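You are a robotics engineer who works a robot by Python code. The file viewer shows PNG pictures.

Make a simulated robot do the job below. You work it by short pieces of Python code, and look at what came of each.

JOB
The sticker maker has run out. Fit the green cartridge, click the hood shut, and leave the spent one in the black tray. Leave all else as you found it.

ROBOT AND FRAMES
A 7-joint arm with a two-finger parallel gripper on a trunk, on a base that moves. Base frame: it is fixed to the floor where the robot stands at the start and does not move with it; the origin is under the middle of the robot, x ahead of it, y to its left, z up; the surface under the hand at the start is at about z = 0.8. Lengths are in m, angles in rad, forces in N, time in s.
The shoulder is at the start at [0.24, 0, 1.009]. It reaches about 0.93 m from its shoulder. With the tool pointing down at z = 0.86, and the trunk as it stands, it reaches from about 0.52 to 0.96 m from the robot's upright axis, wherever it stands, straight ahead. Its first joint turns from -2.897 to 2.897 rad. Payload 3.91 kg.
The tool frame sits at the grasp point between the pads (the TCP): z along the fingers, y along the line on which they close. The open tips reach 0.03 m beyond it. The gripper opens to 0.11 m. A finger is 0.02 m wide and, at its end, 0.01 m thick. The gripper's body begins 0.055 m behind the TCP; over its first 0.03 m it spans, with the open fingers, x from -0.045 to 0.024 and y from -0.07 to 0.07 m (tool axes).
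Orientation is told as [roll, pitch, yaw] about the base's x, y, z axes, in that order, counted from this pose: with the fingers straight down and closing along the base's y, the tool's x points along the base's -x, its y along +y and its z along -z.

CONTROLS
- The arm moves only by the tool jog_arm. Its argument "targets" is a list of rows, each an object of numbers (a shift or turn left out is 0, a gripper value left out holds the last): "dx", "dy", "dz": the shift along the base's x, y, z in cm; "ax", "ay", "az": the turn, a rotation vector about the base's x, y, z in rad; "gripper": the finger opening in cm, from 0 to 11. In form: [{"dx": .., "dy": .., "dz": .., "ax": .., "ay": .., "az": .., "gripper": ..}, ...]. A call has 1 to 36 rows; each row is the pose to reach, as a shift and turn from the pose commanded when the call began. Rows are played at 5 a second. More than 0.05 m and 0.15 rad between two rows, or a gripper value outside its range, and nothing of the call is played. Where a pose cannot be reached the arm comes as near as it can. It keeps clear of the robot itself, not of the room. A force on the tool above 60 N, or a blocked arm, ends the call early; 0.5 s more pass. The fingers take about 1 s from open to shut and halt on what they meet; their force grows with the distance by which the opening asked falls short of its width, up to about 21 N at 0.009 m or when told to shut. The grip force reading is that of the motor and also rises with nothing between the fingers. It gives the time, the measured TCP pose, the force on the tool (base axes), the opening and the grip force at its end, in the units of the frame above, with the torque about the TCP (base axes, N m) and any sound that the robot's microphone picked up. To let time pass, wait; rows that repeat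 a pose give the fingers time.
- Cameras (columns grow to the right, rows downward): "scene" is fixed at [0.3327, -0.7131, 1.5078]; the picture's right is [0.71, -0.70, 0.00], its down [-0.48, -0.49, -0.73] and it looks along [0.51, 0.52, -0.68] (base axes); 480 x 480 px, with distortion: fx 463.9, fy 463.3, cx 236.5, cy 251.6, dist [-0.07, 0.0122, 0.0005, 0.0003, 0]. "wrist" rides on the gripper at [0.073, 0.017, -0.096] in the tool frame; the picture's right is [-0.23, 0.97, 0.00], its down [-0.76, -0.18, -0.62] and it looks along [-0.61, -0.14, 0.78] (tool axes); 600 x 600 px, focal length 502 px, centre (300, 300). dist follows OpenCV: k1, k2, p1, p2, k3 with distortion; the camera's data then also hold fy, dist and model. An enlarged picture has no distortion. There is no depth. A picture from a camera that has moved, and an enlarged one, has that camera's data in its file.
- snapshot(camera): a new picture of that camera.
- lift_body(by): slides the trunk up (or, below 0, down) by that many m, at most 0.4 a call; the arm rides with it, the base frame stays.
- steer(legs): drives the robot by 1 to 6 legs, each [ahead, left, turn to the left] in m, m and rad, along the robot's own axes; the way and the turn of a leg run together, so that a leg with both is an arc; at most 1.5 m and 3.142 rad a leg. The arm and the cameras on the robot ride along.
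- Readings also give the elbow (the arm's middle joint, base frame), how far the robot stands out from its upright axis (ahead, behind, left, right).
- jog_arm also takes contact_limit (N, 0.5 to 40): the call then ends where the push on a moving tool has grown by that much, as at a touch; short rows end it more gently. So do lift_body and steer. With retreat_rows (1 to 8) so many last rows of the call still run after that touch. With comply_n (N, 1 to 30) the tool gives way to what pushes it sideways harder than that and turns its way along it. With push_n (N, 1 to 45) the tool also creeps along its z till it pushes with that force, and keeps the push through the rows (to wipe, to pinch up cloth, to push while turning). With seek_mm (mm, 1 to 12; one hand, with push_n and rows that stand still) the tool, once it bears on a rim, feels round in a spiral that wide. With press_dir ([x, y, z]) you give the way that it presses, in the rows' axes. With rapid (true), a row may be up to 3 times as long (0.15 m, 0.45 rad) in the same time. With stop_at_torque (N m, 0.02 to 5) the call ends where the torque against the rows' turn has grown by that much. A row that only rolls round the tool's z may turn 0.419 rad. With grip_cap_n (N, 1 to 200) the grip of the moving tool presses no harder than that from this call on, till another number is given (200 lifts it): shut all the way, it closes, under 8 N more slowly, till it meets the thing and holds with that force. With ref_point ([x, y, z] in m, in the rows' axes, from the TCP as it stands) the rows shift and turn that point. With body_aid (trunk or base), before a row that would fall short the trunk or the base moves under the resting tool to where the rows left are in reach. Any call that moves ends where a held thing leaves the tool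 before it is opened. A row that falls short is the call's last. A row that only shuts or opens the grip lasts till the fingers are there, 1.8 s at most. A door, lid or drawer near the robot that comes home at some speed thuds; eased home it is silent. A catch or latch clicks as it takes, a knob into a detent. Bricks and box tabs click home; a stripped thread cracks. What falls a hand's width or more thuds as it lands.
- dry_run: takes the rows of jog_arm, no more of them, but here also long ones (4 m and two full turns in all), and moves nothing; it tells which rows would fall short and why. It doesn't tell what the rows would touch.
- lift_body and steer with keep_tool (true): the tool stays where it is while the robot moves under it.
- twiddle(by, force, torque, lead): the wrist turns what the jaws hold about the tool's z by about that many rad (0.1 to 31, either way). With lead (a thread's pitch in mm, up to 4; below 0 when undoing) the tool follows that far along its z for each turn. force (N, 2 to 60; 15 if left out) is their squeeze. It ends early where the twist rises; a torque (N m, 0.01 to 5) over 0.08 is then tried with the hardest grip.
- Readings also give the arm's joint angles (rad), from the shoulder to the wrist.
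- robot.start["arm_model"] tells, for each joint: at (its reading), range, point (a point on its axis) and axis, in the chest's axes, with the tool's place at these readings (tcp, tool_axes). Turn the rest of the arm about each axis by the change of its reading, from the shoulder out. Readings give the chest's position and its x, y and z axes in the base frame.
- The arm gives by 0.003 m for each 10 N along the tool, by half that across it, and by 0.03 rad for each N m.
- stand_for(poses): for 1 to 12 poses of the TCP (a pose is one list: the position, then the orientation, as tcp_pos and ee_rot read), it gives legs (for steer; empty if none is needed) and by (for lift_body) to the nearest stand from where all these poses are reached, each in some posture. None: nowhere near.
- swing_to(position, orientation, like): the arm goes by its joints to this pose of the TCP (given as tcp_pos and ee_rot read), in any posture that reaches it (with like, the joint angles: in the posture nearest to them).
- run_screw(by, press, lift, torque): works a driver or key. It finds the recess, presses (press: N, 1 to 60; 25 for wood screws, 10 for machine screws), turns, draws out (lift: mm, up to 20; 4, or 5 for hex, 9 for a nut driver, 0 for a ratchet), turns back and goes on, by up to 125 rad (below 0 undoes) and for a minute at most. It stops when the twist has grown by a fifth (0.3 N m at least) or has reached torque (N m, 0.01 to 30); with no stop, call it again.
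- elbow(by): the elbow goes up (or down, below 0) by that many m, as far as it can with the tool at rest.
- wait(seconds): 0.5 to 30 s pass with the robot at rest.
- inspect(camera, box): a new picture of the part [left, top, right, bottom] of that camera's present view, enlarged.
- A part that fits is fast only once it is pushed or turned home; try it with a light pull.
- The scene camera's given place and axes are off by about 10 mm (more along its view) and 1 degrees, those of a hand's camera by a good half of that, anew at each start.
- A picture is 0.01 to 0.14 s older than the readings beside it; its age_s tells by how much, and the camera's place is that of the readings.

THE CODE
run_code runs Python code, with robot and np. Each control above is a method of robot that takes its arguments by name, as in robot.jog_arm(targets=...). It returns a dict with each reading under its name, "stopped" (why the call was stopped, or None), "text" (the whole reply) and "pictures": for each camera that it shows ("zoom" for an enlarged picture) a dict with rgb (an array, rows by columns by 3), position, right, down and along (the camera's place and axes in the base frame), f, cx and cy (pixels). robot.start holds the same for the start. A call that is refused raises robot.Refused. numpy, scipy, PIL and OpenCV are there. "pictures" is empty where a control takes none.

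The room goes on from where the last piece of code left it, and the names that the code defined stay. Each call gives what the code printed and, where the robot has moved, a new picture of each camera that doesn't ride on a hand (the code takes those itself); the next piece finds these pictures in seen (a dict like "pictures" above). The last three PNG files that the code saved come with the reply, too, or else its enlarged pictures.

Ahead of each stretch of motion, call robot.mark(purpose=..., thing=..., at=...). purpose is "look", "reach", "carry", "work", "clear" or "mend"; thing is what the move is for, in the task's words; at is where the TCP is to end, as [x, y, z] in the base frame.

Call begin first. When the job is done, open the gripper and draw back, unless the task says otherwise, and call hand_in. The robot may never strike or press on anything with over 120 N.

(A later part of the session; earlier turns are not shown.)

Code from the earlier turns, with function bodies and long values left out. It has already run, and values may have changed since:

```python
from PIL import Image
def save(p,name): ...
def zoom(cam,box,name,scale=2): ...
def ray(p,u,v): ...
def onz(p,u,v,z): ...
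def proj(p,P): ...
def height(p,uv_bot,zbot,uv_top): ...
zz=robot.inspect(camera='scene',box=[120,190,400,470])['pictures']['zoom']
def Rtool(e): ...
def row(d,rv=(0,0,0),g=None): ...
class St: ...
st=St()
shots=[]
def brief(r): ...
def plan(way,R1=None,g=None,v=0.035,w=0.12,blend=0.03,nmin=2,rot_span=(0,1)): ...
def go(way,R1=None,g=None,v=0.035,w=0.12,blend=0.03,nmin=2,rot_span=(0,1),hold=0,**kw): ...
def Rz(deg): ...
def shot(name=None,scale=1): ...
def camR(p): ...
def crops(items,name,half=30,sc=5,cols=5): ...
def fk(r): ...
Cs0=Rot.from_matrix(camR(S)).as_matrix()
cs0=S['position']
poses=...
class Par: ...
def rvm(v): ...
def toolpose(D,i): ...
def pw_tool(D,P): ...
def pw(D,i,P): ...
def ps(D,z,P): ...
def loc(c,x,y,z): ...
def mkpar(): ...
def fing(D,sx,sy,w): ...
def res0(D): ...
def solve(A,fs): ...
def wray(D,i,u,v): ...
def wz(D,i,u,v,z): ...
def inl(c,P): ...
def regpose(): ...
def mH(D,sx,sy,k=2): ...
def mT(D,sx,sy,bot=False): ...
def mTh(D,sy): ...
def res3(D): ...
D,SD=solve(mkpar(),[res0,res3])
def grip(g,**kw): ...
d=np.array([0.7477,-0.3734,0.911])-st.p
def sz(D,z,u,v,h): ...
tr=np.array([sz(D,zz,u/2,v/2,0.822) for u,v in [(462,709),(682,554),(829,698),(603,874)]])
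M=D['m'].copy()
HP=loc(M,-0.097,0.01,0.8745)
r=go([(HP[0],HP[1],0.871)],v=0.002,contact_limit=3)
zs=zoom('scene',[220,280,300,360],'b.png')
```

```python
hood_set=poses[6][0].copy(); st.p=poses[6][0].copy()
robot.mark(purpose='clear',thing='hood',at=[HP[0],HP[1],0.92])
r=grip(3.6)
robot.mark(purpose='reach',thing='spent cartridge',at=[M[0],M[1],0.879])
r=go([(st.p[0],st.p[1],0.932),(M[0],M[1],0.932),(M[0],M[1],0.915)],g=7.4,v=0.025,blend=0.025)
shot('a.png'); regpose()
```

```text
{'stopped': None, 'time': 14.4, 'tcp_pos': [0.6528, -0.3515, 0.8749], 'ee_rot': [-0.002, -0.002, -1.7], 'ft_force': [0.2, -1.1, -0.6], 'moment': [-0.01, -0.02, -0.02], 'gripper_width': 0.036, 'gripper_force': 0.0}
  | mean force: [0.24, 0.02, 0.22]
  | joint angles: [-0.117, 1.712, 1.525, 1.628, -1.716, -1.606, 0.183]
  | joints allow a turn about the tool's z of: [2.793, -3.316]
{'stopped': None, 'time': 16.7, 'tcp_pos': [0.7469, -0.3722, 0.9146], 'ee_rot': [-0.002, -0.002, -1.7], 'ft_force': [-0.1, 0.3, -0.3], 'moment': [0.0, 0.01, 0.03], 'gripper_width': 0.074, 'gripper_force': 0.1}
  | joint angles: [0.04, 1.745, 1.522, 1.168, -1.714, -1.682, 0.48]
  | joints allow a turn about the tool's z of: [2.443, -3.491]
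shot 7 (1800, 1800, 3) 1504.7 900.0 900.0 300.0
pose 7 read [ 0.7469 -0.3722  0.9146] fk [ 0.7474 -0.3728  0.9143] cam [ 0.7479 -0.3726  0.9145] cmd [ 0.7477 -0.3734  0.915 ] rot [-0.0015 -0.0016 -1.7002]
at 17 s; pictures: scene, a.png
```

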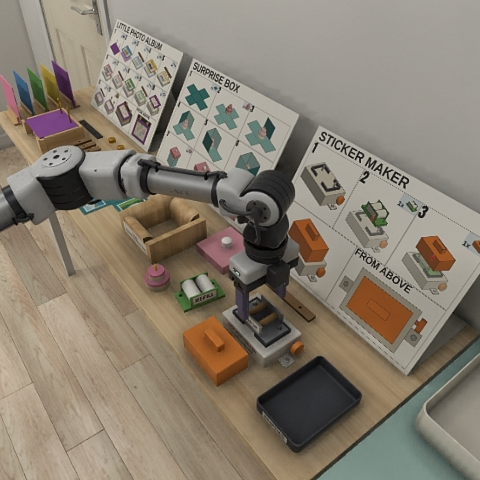

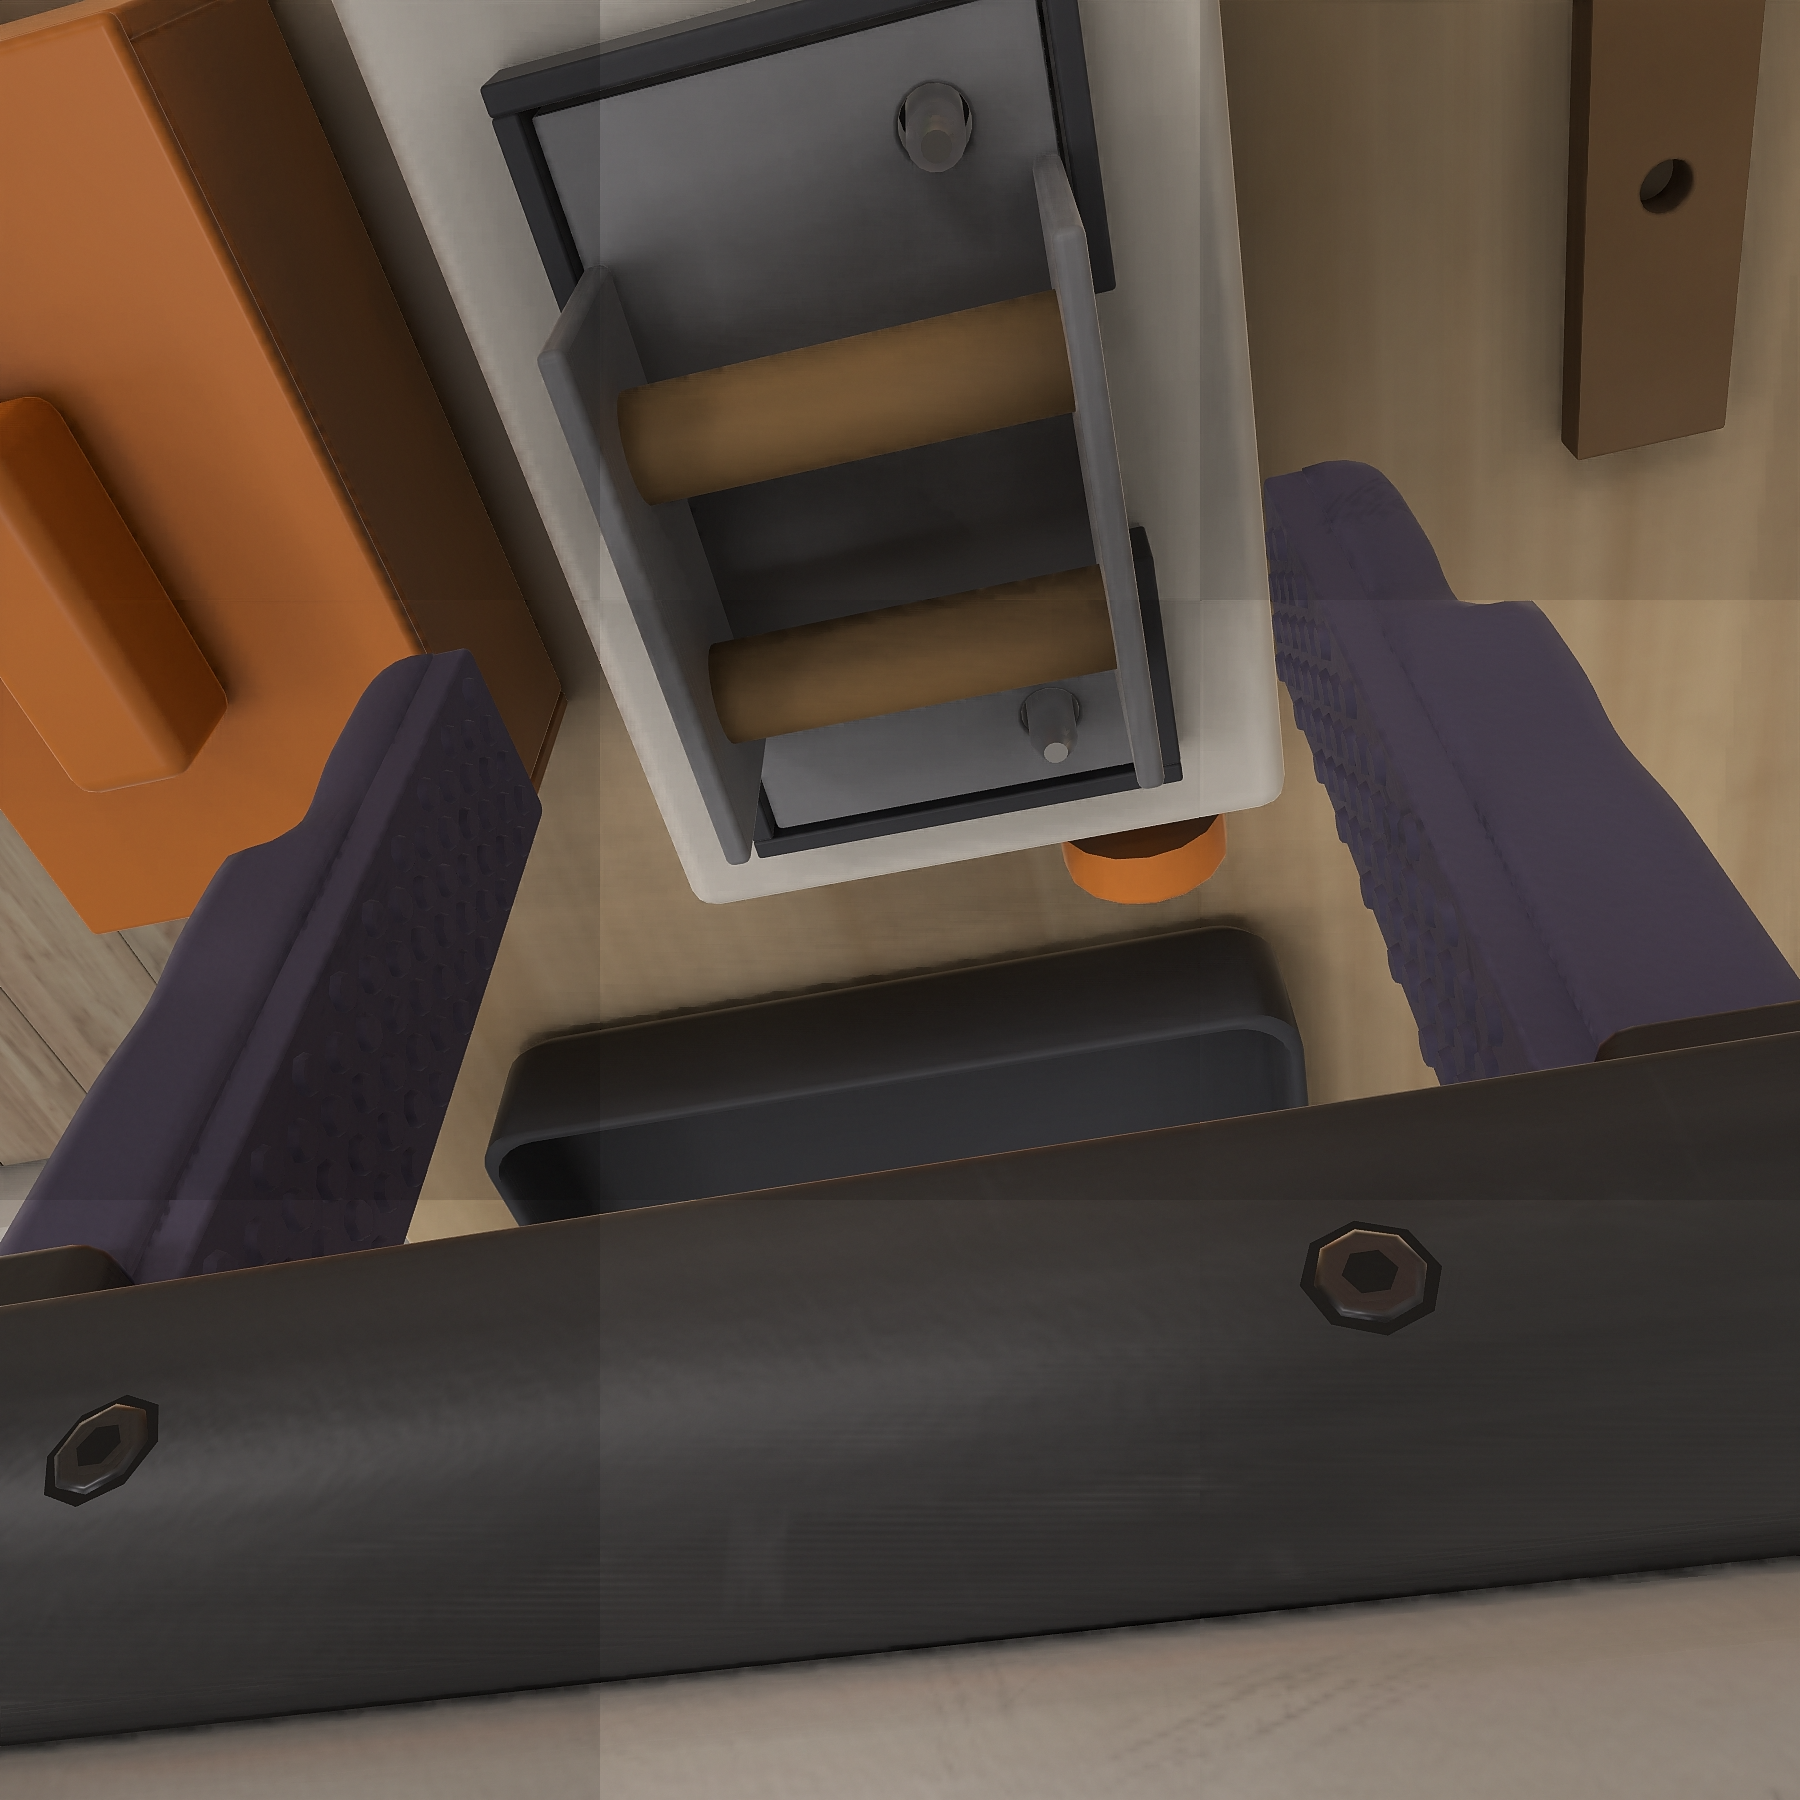

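```python
_mk0=mkpar
def mkpar():
    A=_mk0(); A.add('b',[0.7477,-0.3734,-0.13],[.05,.05,.2]); A.add('rim',[0.03,0.05,0.845],.02); A.add('pin',[0.013,0.035,0.856],.02)
    A.add('u',[0.7477,-0.3734,-0.13],[.05,.05,.2]); A.add('wall',[0.026,0.03,0.872,0.843],.02); return A
def mR(D,sx,sy): return loc(D['b'],sx*D['rim'][0],sy*D['rim'][1],D['rim'][2])
def mP(D,sy): return loc(D['b'],D['pin'][0],sy*D['pin'][1],D['pin'][2])
def mW(D,sx,sy): return loc(D['u'],sx*D['wall'][0],sy*D['wall'][1],D['wall'][2])
def mU(D,sx,sy): return loc(D['u'],sx*D['cart'][1],sy*D['cart'][0],D['wall'][3])
obs7=lambda D:[(mR(D,-1,1),(480,90)),(mR(D,-1,-1),(757,858)),(mR(D,1,-1),(1183,781)),(mP(D,1),(936,146)),(mP(D,-1),(1056,752)),
  (mW(D,-1,1),(536,358)),(mW(D,-1,-1),(727,867)),(mW(D,1,1),(1085,228)),(mW(D,1,-1),(1165,786)),(mU(D,-1,1),(532,119)),(mU(D,-1,-1),(779,829)),
  (mTh(D,-1),(1666.5,185.5)),(mT(D,-1,-1),(1578,460)),(mT(D,1,-1),(1725,427)),(mT(D,-1,-1,True),(1561,441))]
def res7(D):
    o=[]
    for P,uv in obs7(D): o+=list((pw(D,7,P)-uv)/2)
    for P,uv in [(mR(D,1,1),(444,195)),(mR(D,1,-1),(853,587)),(mR(D,-1,-1),(549,781)),(mP(D,1),(423,257)),(mP(D,-1),(719,546)),(mW(D,1,1),(505,164)),(mW(D,1,-1),(763,405)),(mW(D,-1,-1),(496,571)),(mU(D,1,1),(443,223)),(mU(D,1,-1),(819,588)),(mTh(D,1),(644,52))]:
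        o+=list((ps(D,zs,P)-np.array(uv)/2)/1.2)
    return o
D,SD=solve(mkpar(),[res0,res3,res7])
for k in D:
    if k[0]!='e' or k=='e7': print(k,D[k],SD[k])
print(np.round(res7(D),1)); print(toolpose(D,7)[0])
crops([(shots[7],pw(D,7,P)) for P,uv in obs7(D)],'a.png')
```

```text
w [-0.003   0.0018 -0.0017  0.0021 -0.0025 -0.0019] [0.0004 0.0004 0.0008 0.0024 0.0028 0.0018]
s [ 0.0037 -0.0185  0.0067  0.0075 -0.007   0.0054] [0.0024 0.0025 0.0036 0.0032 0.0026 0.0025]
e7 [ 0.     -0.0003  0.0005 -0.     -0.0006 -0.0002] [0.0004 0.0004 0.0005 0.0018 0.0017 0.0017]
f [0.0097 0.0008 0.0301] [0.0001 0.0001 0.0007]
m [ 0.7477 -0.3732 -0.1297] [0.0004 0.0005 0.0028]
hood [0.0337 0.0535 0.8779 0.8359] [0.0002 0.0002 0.0009 0.0011]
c [ 0.7286 -0.2186 -0.2821] [0.0005 0.0006 0.0039]
cart [0.0458 0.0258 0.807 ] [0.0002 0.0002 0.0012]
st [ 0.8533 -0.346  -0.1102] [0.0007 0.0005 0.003 ]
strip [0.0099 0.0747 0.8067 0.0399] [0.0001 0.0003 0.0012 0.0002]
tz [0.8] [0.0012]
pk [ 0.8045 -0.2073  0.8225] [0.0007 0.0007 0.0015]
b [ 0.7475 -0.3732 -0.1304] [0.0005 0.0005 0.0029]
rim [0.0297 0.0495 0.8446] [0.0002 0.0002 0.001 ]
pin [0.014  0.036  0.8526] [0.0002 0.0002 0.001 ]
u [ 0.7476 -0.3733 -0.1307] [0.0004 0.0005 0.003 ]
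wall [0.0258 0.0307 0.8715 0.8437] [0.0001 0.0002 0.0009 0.001 ]
[-0.4 -0.   0.5  0.2 -0.3 -0.4  0.3  0.1 -0.2  0.  -0.2  0.5  0.6 -0.3
 -0.2  0.1 -0.   0.1  0.  -0.6 -0.3  0.1  0.3  0.3 -0.  -0.1 -0.2 -0.
  0.5  0.3  0.5 -0.1 -0.   0.1  0.  -0.1 -0.2 -0.1  0.   0.1  0.8 -0.5
  0.7  0.8  0.   0.1 -0.7 -0.1 -0.5 -0.2 -0.   0.6]
[ 0.7474 -0.3729  0.915 ]
at 17 s; pictures: a.png
```

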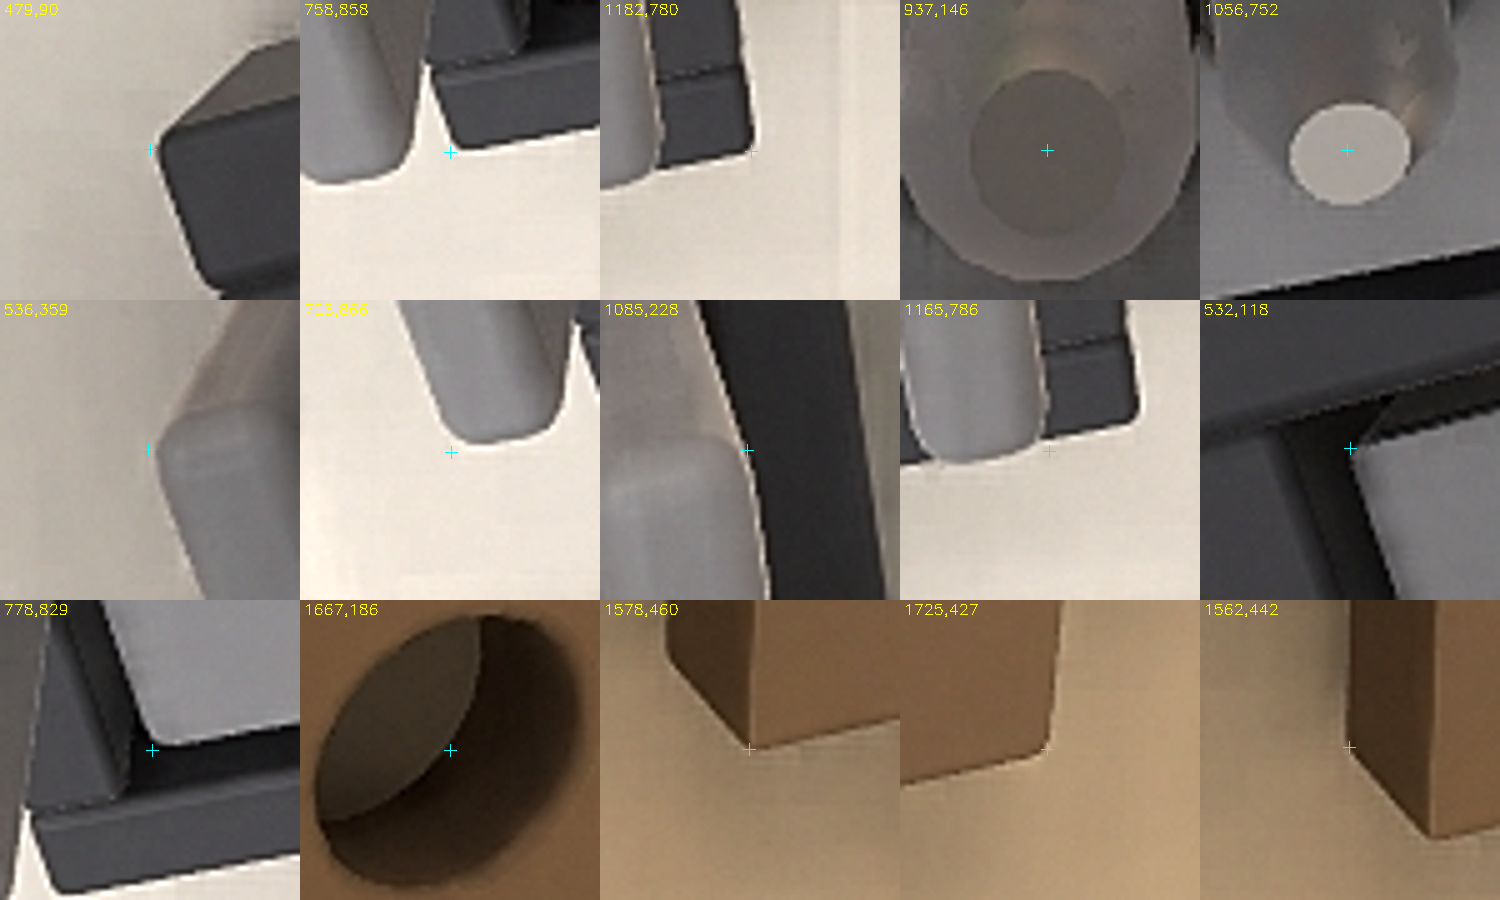

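```python
st.p=toolpose(D,7)[0].copy(); M=np.array([0.7476,-0.3733,-0.1303])
r=go([(M[0],M[1],0.879)],g=6.6,v=0.014)
r=grip(0)
shot('a.png'); regpose()
for h in (0.82,0.824,0.828):
    tr=np.array([inl(M,sz(D,zz,u/2,v/2,h)) for u,v in [(570,634),(752,623),(715,783),(533,792)]])
    print(h,'scene outer sides',tr.ravel(),'wrist',inl(M,wz(D,2,660,1092,h)),inl(M,wz(D,2,1350,1020,h)),'near inner',inl(M,wz(D,2,960,912,h)),inl(M,wz(D,7,900,1082,h)))
Image.open('a.png').resize((900,900)).save('a.png')
```

```text
{'stopped': None, 'time': 18.0, 'tcp_pos': [0.7482, -0.3751, 0.8774], 'ee_rot': [-0.002, -0.002, -1.7], 'ft_force': [0.7, 0.5, -0.4], 'moment': [-0.03, -0.02, 0.01], 'gripper_width': 0.0659, 'gripper_force': 0.2}
  | joint angles: [0.037, 1.689, 1.539, 1.189, -1.672, -1.644, 0.469]
  | joints allow a turn about the tool's z of: [2.443, -3.491]
{'stopped': None, 'time': 19.2, 'tcp_pos': [0.7482, -0.3751, 0.8776], 'ee_rot': [-0.002, -0.002, -1.7], 'ft_force': [1.3, -0.2, -0.1], 'moment': [0.0, -0.02, -0.03], 'gripper_width': 0.0508, 'gripper_force': 21.1}
  | mean force: [-0.05, -0.01, 0.09]
  | joint angles: [0.037, 1.689, 1.539, 1.189, -1.672, -1.644, 0.469]
  | joints allow a turn about the tool's z of: [2.443, -3.491]
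shot 8 (1800, 1800, 3) 1504.7 900.0 900.0 300.0
pose 8 read [ 0.7482 -0.3751  0.8776] fk [ 0.7473 -0.375   0.8783] cam [ 0.7492 -0.3747  0.8795] cmd [ 0.7476 -0.3733  0.879 ] rot [-0.0017 -0.0016 -1.7004]
0.82 scene outer sides [-0.0308 -0.1105  0.0481 -0.1613 -0.029  -0.2115 -0.1006 -0.1637] wrist [-0.1076 -0.1572] [ 0.0463 -0.1689] near inner [-0.0304 -0.1204] [-0.0261 -0.1219]
0.824 scene outer sides [-0.0327 -0.1122  0.0457 -0.1627 -0.0309 -0.2126 -0.1021 -0.1652] wrist [-0.1057 -0.1534] [ 0.0456 -0.1649] near inner [-0.0299 -0.1171] [-0.0252 -0.1179]
0.828 scene outer sides [-0.0346 -0.114   0.0434 -0.1641 -0.0328 -0.2138 -0.1036 -0.1666] wrist [-0.1039 -0.1495] [ 0.0449 -0.1608] near inner [-0.0293 -0.1139] [-0.0242 -0.1139]
at 19 s; pictures: scene, a.png
```

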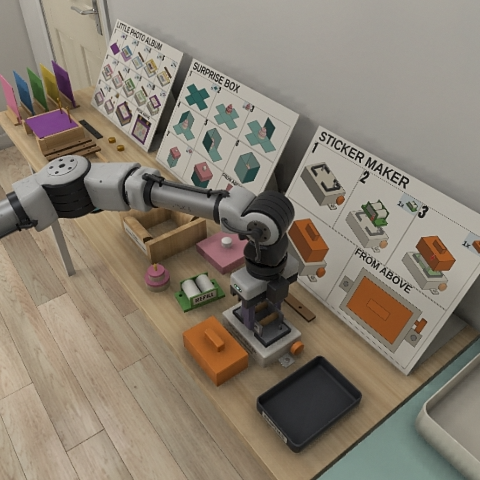

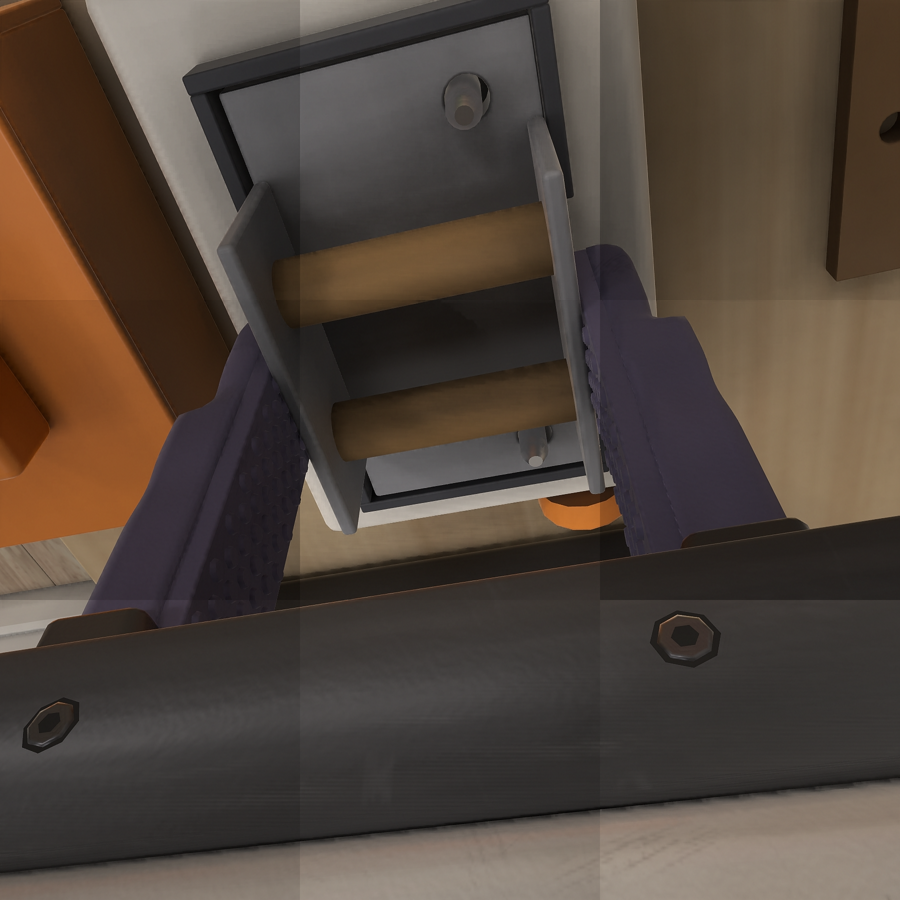

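```python
TP=loc(M,-0.03,-0.164,0.846); print(TP)
st.p=poses[8][0].copy(); seat_z=st.p[2]
robot.mark(purpose='carry',thing='spent cartridge',at=TP.tolist())
r=go([st.p+[0,0,0.024]],v=0.006)
assert r['stopped'] is None and r['gripper_width']>0.045 and abs(r['ft_force'][2])<4
shot('a.png'); regpose()
r=go([(st.p[0],st.p[1],0.93),(TP[0],TP[1],0.92),(TP[0],TP[1],0.88)],Rz(-7.4),v=0.03,w=0.135,blend=0.025,rot_span=(0.05,0.92))
shot('b.png'); regpose()
for n in 'ab': Image.open(n+'.png').resize((900,900)).save(n+'.png')
```

```text
[ 0.6965 -0.532   0.846 ]
{'stopped': None, 'time': 20.8, 'tcp_pos': [0.7478, -0.3739, 0.9026], 'ee_rot': [-0.002, -0.001, -1.7], 'ft_force': [0.8, -0.5, -0.6], 'moment': [-0.03, -0.01, 0.0], 'gripper_width': 0.0508, 'gripper_force': 21.1}
  | joint angles: [0.037, 1.733, 1.534, 1.175, -1.709, -1.667, 0.478]
  | joints allow a turn about the tool's z of: [2.443, -3.491]
shot 9 (1800, 1800, 3) 1504.7 900.0 900.0 300.0
pose 9 read [ 0.7478 -0.3739  0.9026] fk [ 0.7485 -0.3726  0.9027] cam [ 0.7501 -0.3721  0.902 ] cmd [ 0.7482 -0.3749  0.9025] rot [-0.0018 -0.0005 -1.7004]
{'stopped': None, 'time': 24.8, 'tcp_pos': [0.6965, -0.532, 0.8816], 'ee_rot': [0.002, 0.003, -0.127], 'ft_force': [0.4, 0.8, 0.5], 'moment': [0.0, 0.02, -0.01], 'gripper_width': 0.0508, 'gripper_force': 21.8}
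  | joint angles: [0.538, 1.71, 1.648, 0.644, -1.717, -1.639, -1.052]
  | joints allow a turn about the tool's z of: [4.014, -1.92]
shot 10 (1800, 1800, 3) 1504.7 900.0 900.0 300.0
pose 10 read [ 0.6965 -0.532   0.8816] fk [ 0.6963 -0.5321  0.8805] cam [ 0.6995 -0.531   0.8801] cmd [ 0.6965 -0.532   0.88  ] rot [ 0.0018  0.0021 -0.1286]
at 25 s; pictures: scene, a.png, b.png
```

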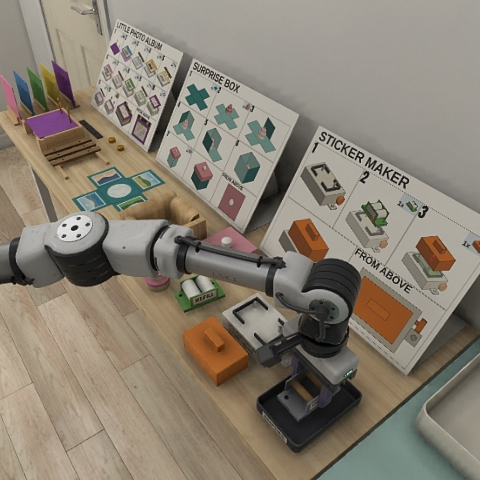

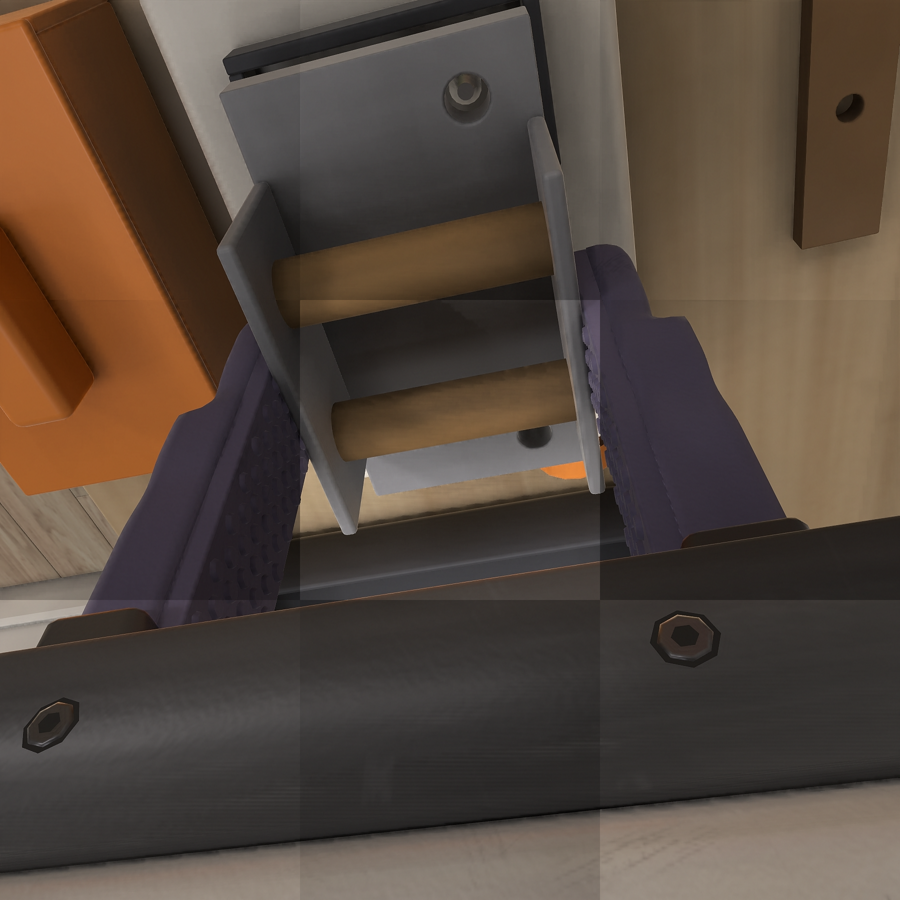

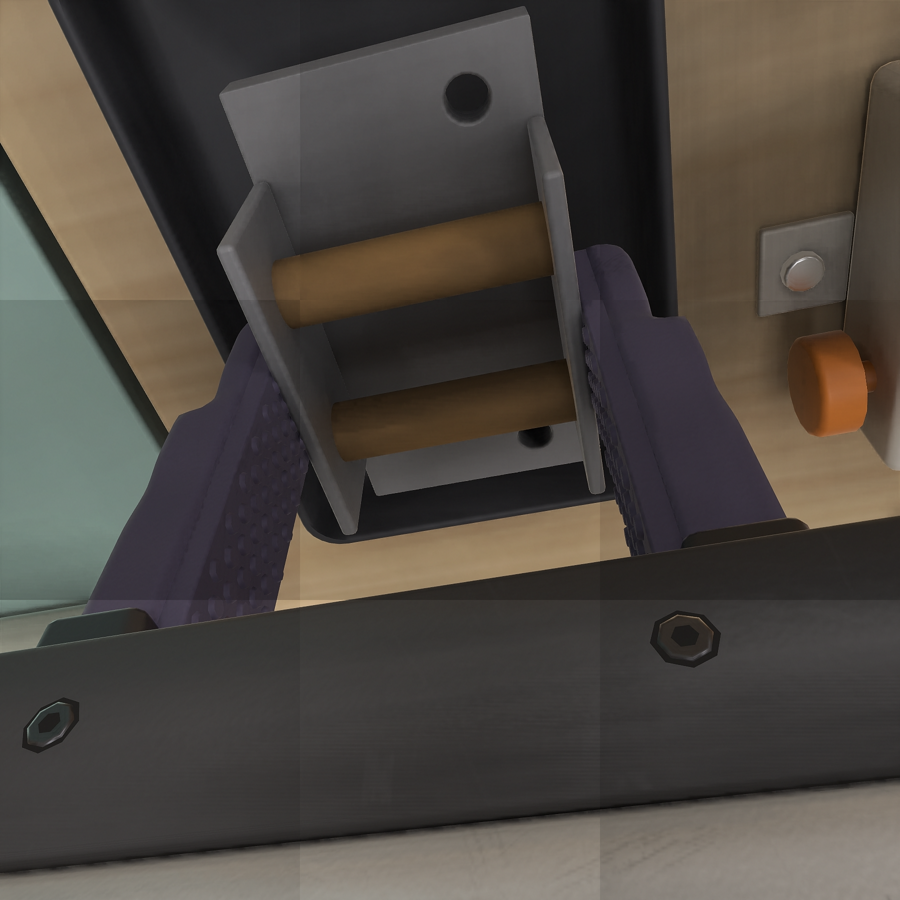

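```python
e=[inl(M,wz(D,10,u*2,v*2,0.826)) for u,v in [(122,150),(669,150),(480,520)]]; print(e)
assert abs((e[0][1]+e[1][1])/2+0.164)<0.003
r=go([(TP[0],TP[1],0.853)],v=0.014)
r=go([(TP[0],TP[1],0.839)],v=0.0025,contact_limit=3)
assert r['stopped'] and r['tcp_pos'][2]<0.851
robot.mark(purpose='clear',thing='spent cartridge',at=[TP[0],TP[1],0.92])
r=grip(6.5)
CP=D['c'].copy()
robot.mark(purpose='reach',thing='green cartridge',at=[CP[0],CP[1],0.843])
r=go([(st.p[0],st.p[1],0.93),(CP[0],CP[1],0.93),(CP[0],CP[1],0.882)],Rz(np.degrees(CP[2])),v=0.036,blend=0.035,rot_span=(0.2,0.85))
shot('a.png'); regpose()
zs2=zoom('scene',[210,280,380,450],'b.png')
```

```text
[array([-0.0682, -0.2184]), array([-0.0442, -0.1134]), array([ 0.0462, -0.1697])]
{'stopped': None, 'time': 25.8, 'tcp_pos': [0.6979, -0.5293, 0.8528], 'ee_rot': [0.002, 0.003, -0.127], 'ft_force': [0.3, 0.1, -0.3], 'moment': [0.03, -0.03, 0.01], 'gripper_width': 0.0508, 'gripper_force': 20.9}
  | joint angles: [0.524, 1.672, 1.646, 0.668, -1.695, -1.607, -1.063]
  | joints allow a turn about the tool's z of: [4.014, -1.92]
{'stopped': "stopped in row 6: the force on the tool changed by as much as was asked; the commanded pose now lies on the row's line, as far along as the tool got", 'time': 27.5, 'tcp_pos': [0.6965, -0.5291, 0.8471], 'ee_rot': [0.002, 0.001, -0.127], 'ft_force': [-0.2, 0.0, -0.1], 'moment': [-0.04, -0.06, 0.0], 'gripper_width': 0.0508, 'gripper_force': 21.1}
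  | joint angles: [0.515, 1.662, 1.642, 0.689, -1.686, -1.599, -1.075]
  | joints allow a turn about the tool's z of: [4.014, -1.92]
  | stopped in row 6: the force on the tool changed by as much as was asked; the commanded pose now lies on the row's line, as far along as the tool got
{'stopped': None, 'time': 28.2, 'tcp_pos': [0.6965, -0.5291, 0.8471], 'ee_rot': [0.002, 0.001, -0.127], 'ft_force': [-0.2, 0.3, -0.2], 'moment': [0.02, -0.02, -0.02], 'gripper_width': 0.0648, 'gripper_force': 0.0}
  | mean force: [0.21, -0.02, 0.13]
  | joint angles: [0.515, 1.662, 1.642, 0.689, -1.686, -1.599, -1.075]
  | joints allow a turn about the tool's z of: [4.014, -1.92]
{'stopped': None, 'time': 31.7, 'tcp_pos': [0.7275, -0.2204, 0.8821], 'ee_rot': [-0.001, 0.004, -0.281], 'ft_force': [-0.1, -0.6, -0.9], 'moment': [0.0, -0.03, 0.03], 'gripper_width': 0.0648, 'gripper_force': 0.0}
  | joint angles: [-0.41, 1.717, 1.51, 1.649, -1.724, -1.621, -0.969]
  | joints allow a turn about the tool's z of: [3.84, -2.094]
shot 11 (1800, 1800, 3) 1504.7 900.0 900.0 300.0
pose 11 read [ 0.7275 -0.2204  0.8821] fk [ 0.7271 -0.2205  0.8821] cam [ 0.7276 -0.2197  0.8809] cmd [ 0.7286 -0.2186  0.882 ] rot [-0.0006  0.0039 -0.2794]
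at 32 s; pictures: scene, a.png, b.png
```

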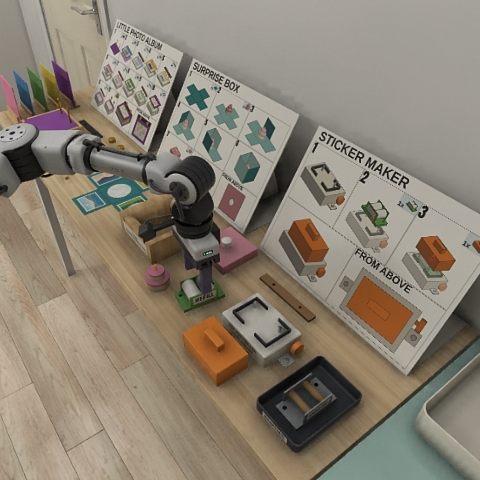

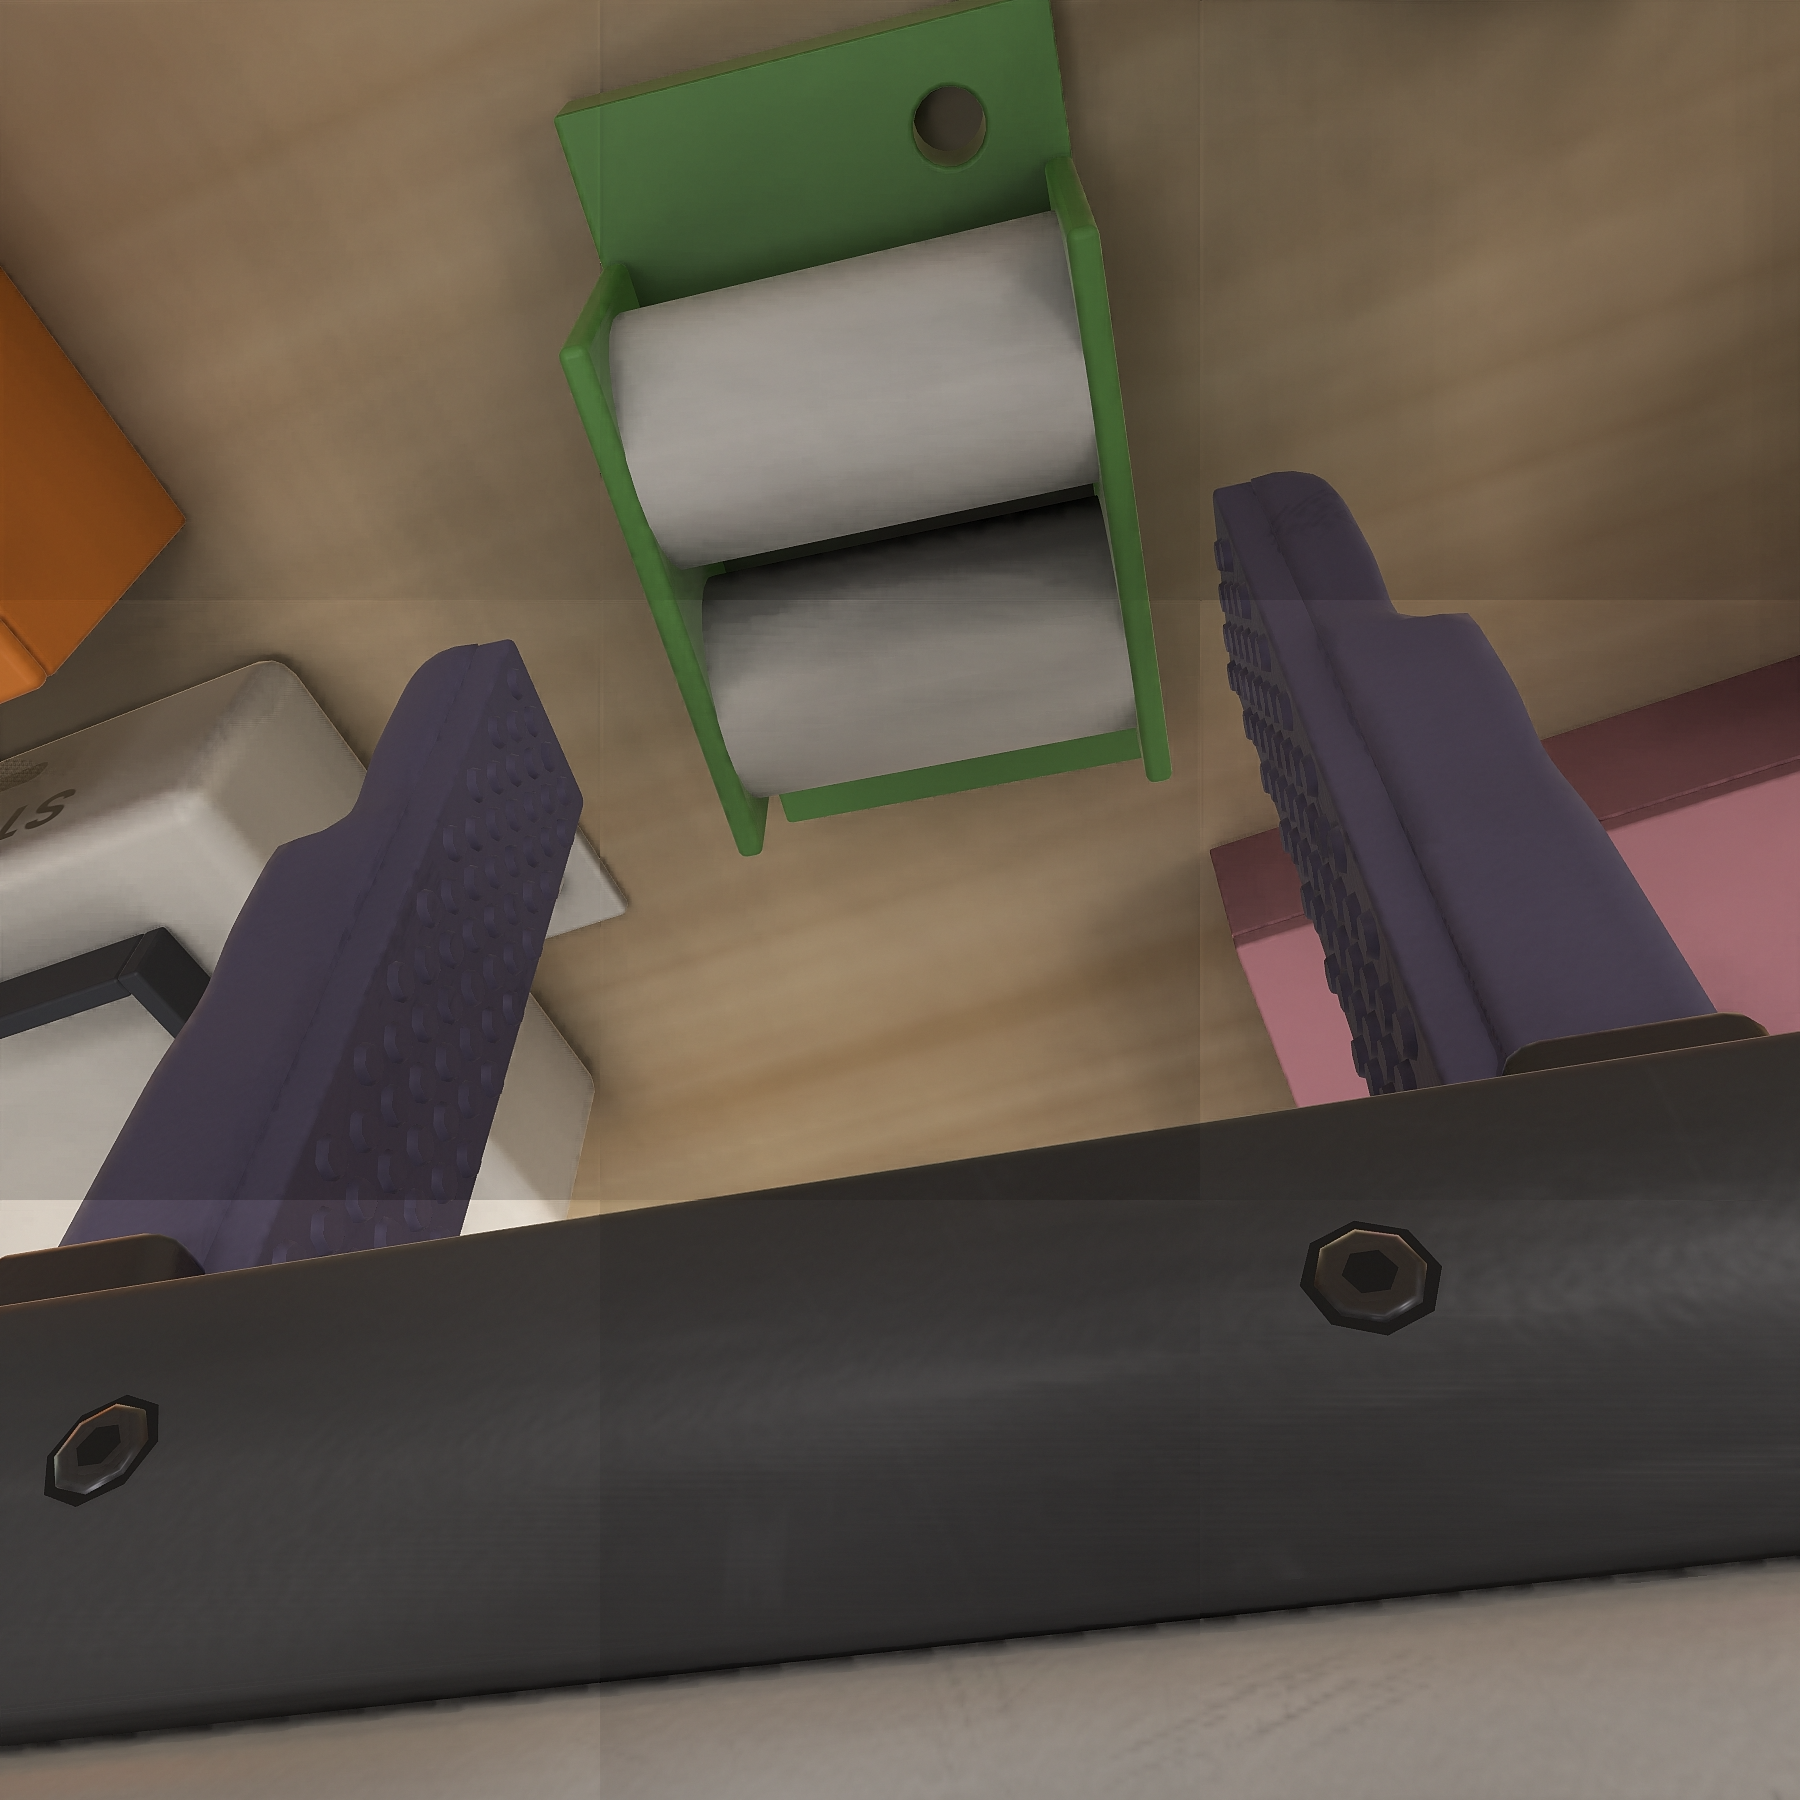

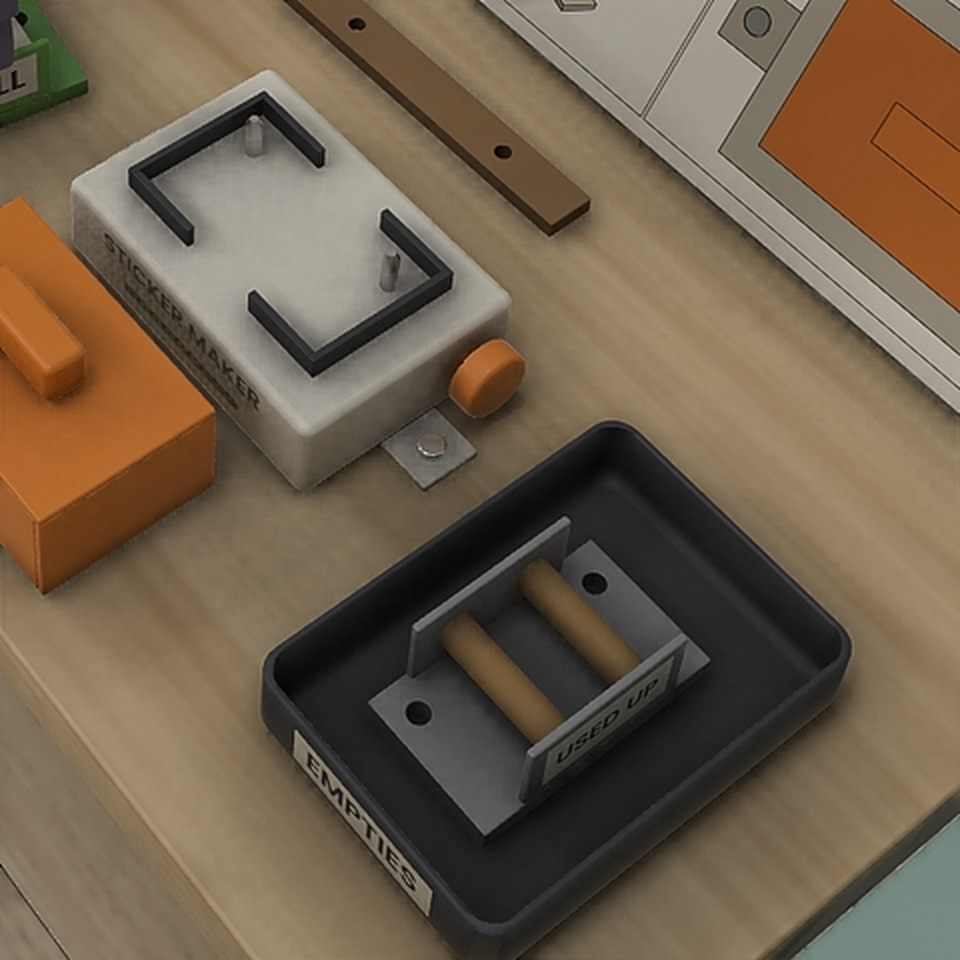

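```python
def mC(D,sx,sy): return loc(D['c'],sx*D['cart'][0],sy*D['cart'][1],D['cart'][2])
def mCW(D,sx,sy): return loc(D['c'],sx*D['wall'][1],sy*D['wall'][0],D['cart'][2]+D['wall'][2]-D['wall'][3])
def res11(D):
    o=[]
    for P,uv in [(mC(D,-1,-1),(554,118)),(mC(D,1,-1),(789,823)),(mCW(D,-1,-1),(559,352)),(mCW(D,-1,1),(1099,226)),(mCW(D,1,-1),(738,858)),(mCW(D,1,1),(1172,778)),(loc(D['c'],-D['pin'][1],D['pin'][0],D['cart'][2]),(949.5,125.5)),(np.r_[D['pk'][:2],D['tz'][0]],(1210,850)),(D['pk'],(1236,947)),(mR(D,-1,1),(133,978))]:
        o+=list((pw(D,11,P)-uv)/2)
    return o
D,SD=solve(mkpar(),[res0,res3,res7,res11])
for k in ['w','c','b','e11','cart','wall']: print(k,D[k],SD[k])
print(np.round(res11(D),1))
t,R=toolpose(D,11); print(t,R.T@(mCW(D,0,0)-t),R.T@(mC(D,-1,0)-mC(D,1,0)))
assert np.linalg.norm(D['c'][:2]-t[:2])<0.005
st.p=t.copy()
r=go([(D['c'][0],D['c'][1],0.843)],v=0.014)
r=grip(0)
shot('a.png'); regpose()
```

```text
w [-0.0029  0.0017 -0.0016  0.0013 -0.0038 -0.0021] [0.0004 0.0004 0.0008 0.0022 0.0026 0.0017]
c [ 0.7286 -0.2188 -0.2847] [0.0004 0.0005 0.0027]
b [ 0.7477 -0.3733 -0.1315] [0.0004 0.0004 0.0027]
e11 [-0.0002  0.0001 -0.0004  0.0012 -0.0003 -0.0004] [0.0004 0.0005 0.0005 0.0019 0.0018 0.0017]
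cart [0.0458 0.0258 0.8074] [0.0002 0.0001 0.001 ]
wall [0.0258 0.0307 0.8717 0.8439] [0.0001 0.0001 0.0009 0.0009]
[-0.2 -0.2 -0.3 -0.5 -0.6  0.4 -0.3  0.1  1.5 -0.6  0.4  0.   0.1  0.4
  0.2  0.6  0.1  0.3 -0.2 -1. ]
[ 0.7272 -0.2201  0.8813] [-0.0012  0.0016  0.0462] [0.0916 0.0004 0.0004]
{'stopped': None, 'time': 33.0, 'tcp_pos': [0.7307, -0.2205, 0.8432], 'ee_rot': [0.0, 0.004, -0.279], 'ft_force': [0.2, 0.0, 0.3], 'moment': [-0.02, -0.02, -0.03], 'gripper_width': 0.0648, 'gripper_force': 0.2}
  | joint angles: [-0.408, 1.67, 1.567, 1.655, -1.672, -1.569, -0.967]
  | joints allow a turn about the tool's z of: [3.84, -2.094]
{'stopped': None, 'time': 34.6, 'tcp_pos': [0.7309, -0.2201, 0.8432], 'ee_rot': [-0.001, 0.004, -0.281], 'ft_force': [0.8, -0.4, 0.3], 'moment': [-0.05, 0.04, 0.01], 'gripper_width': 0.051, 'gripper_force': 21.3}
  | mean force: [0.12, 0.18, 0.18]
  | joint angles: [-0.41, 1.67, 1.567, 1.655, -1.672, -1.569, -0.965]
  | joints allow a turn about the tool's z of: [3.84, -2.094]
shot 12 (1800, 1800, 3) 1504.7 900.0 900.0 300.0
pose 12 read [ 0.7309 -0.2201  0.8432] fk [ 0.7307 -0.2193  0.8426] cam [ 0.7326 -0.2184  0.8416] cmd [ 0.7286 -0.2188  0.843 ] rot [-0.0001  0.0033 -0.2797]
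at 35 s; pictures: scene, a.png
```

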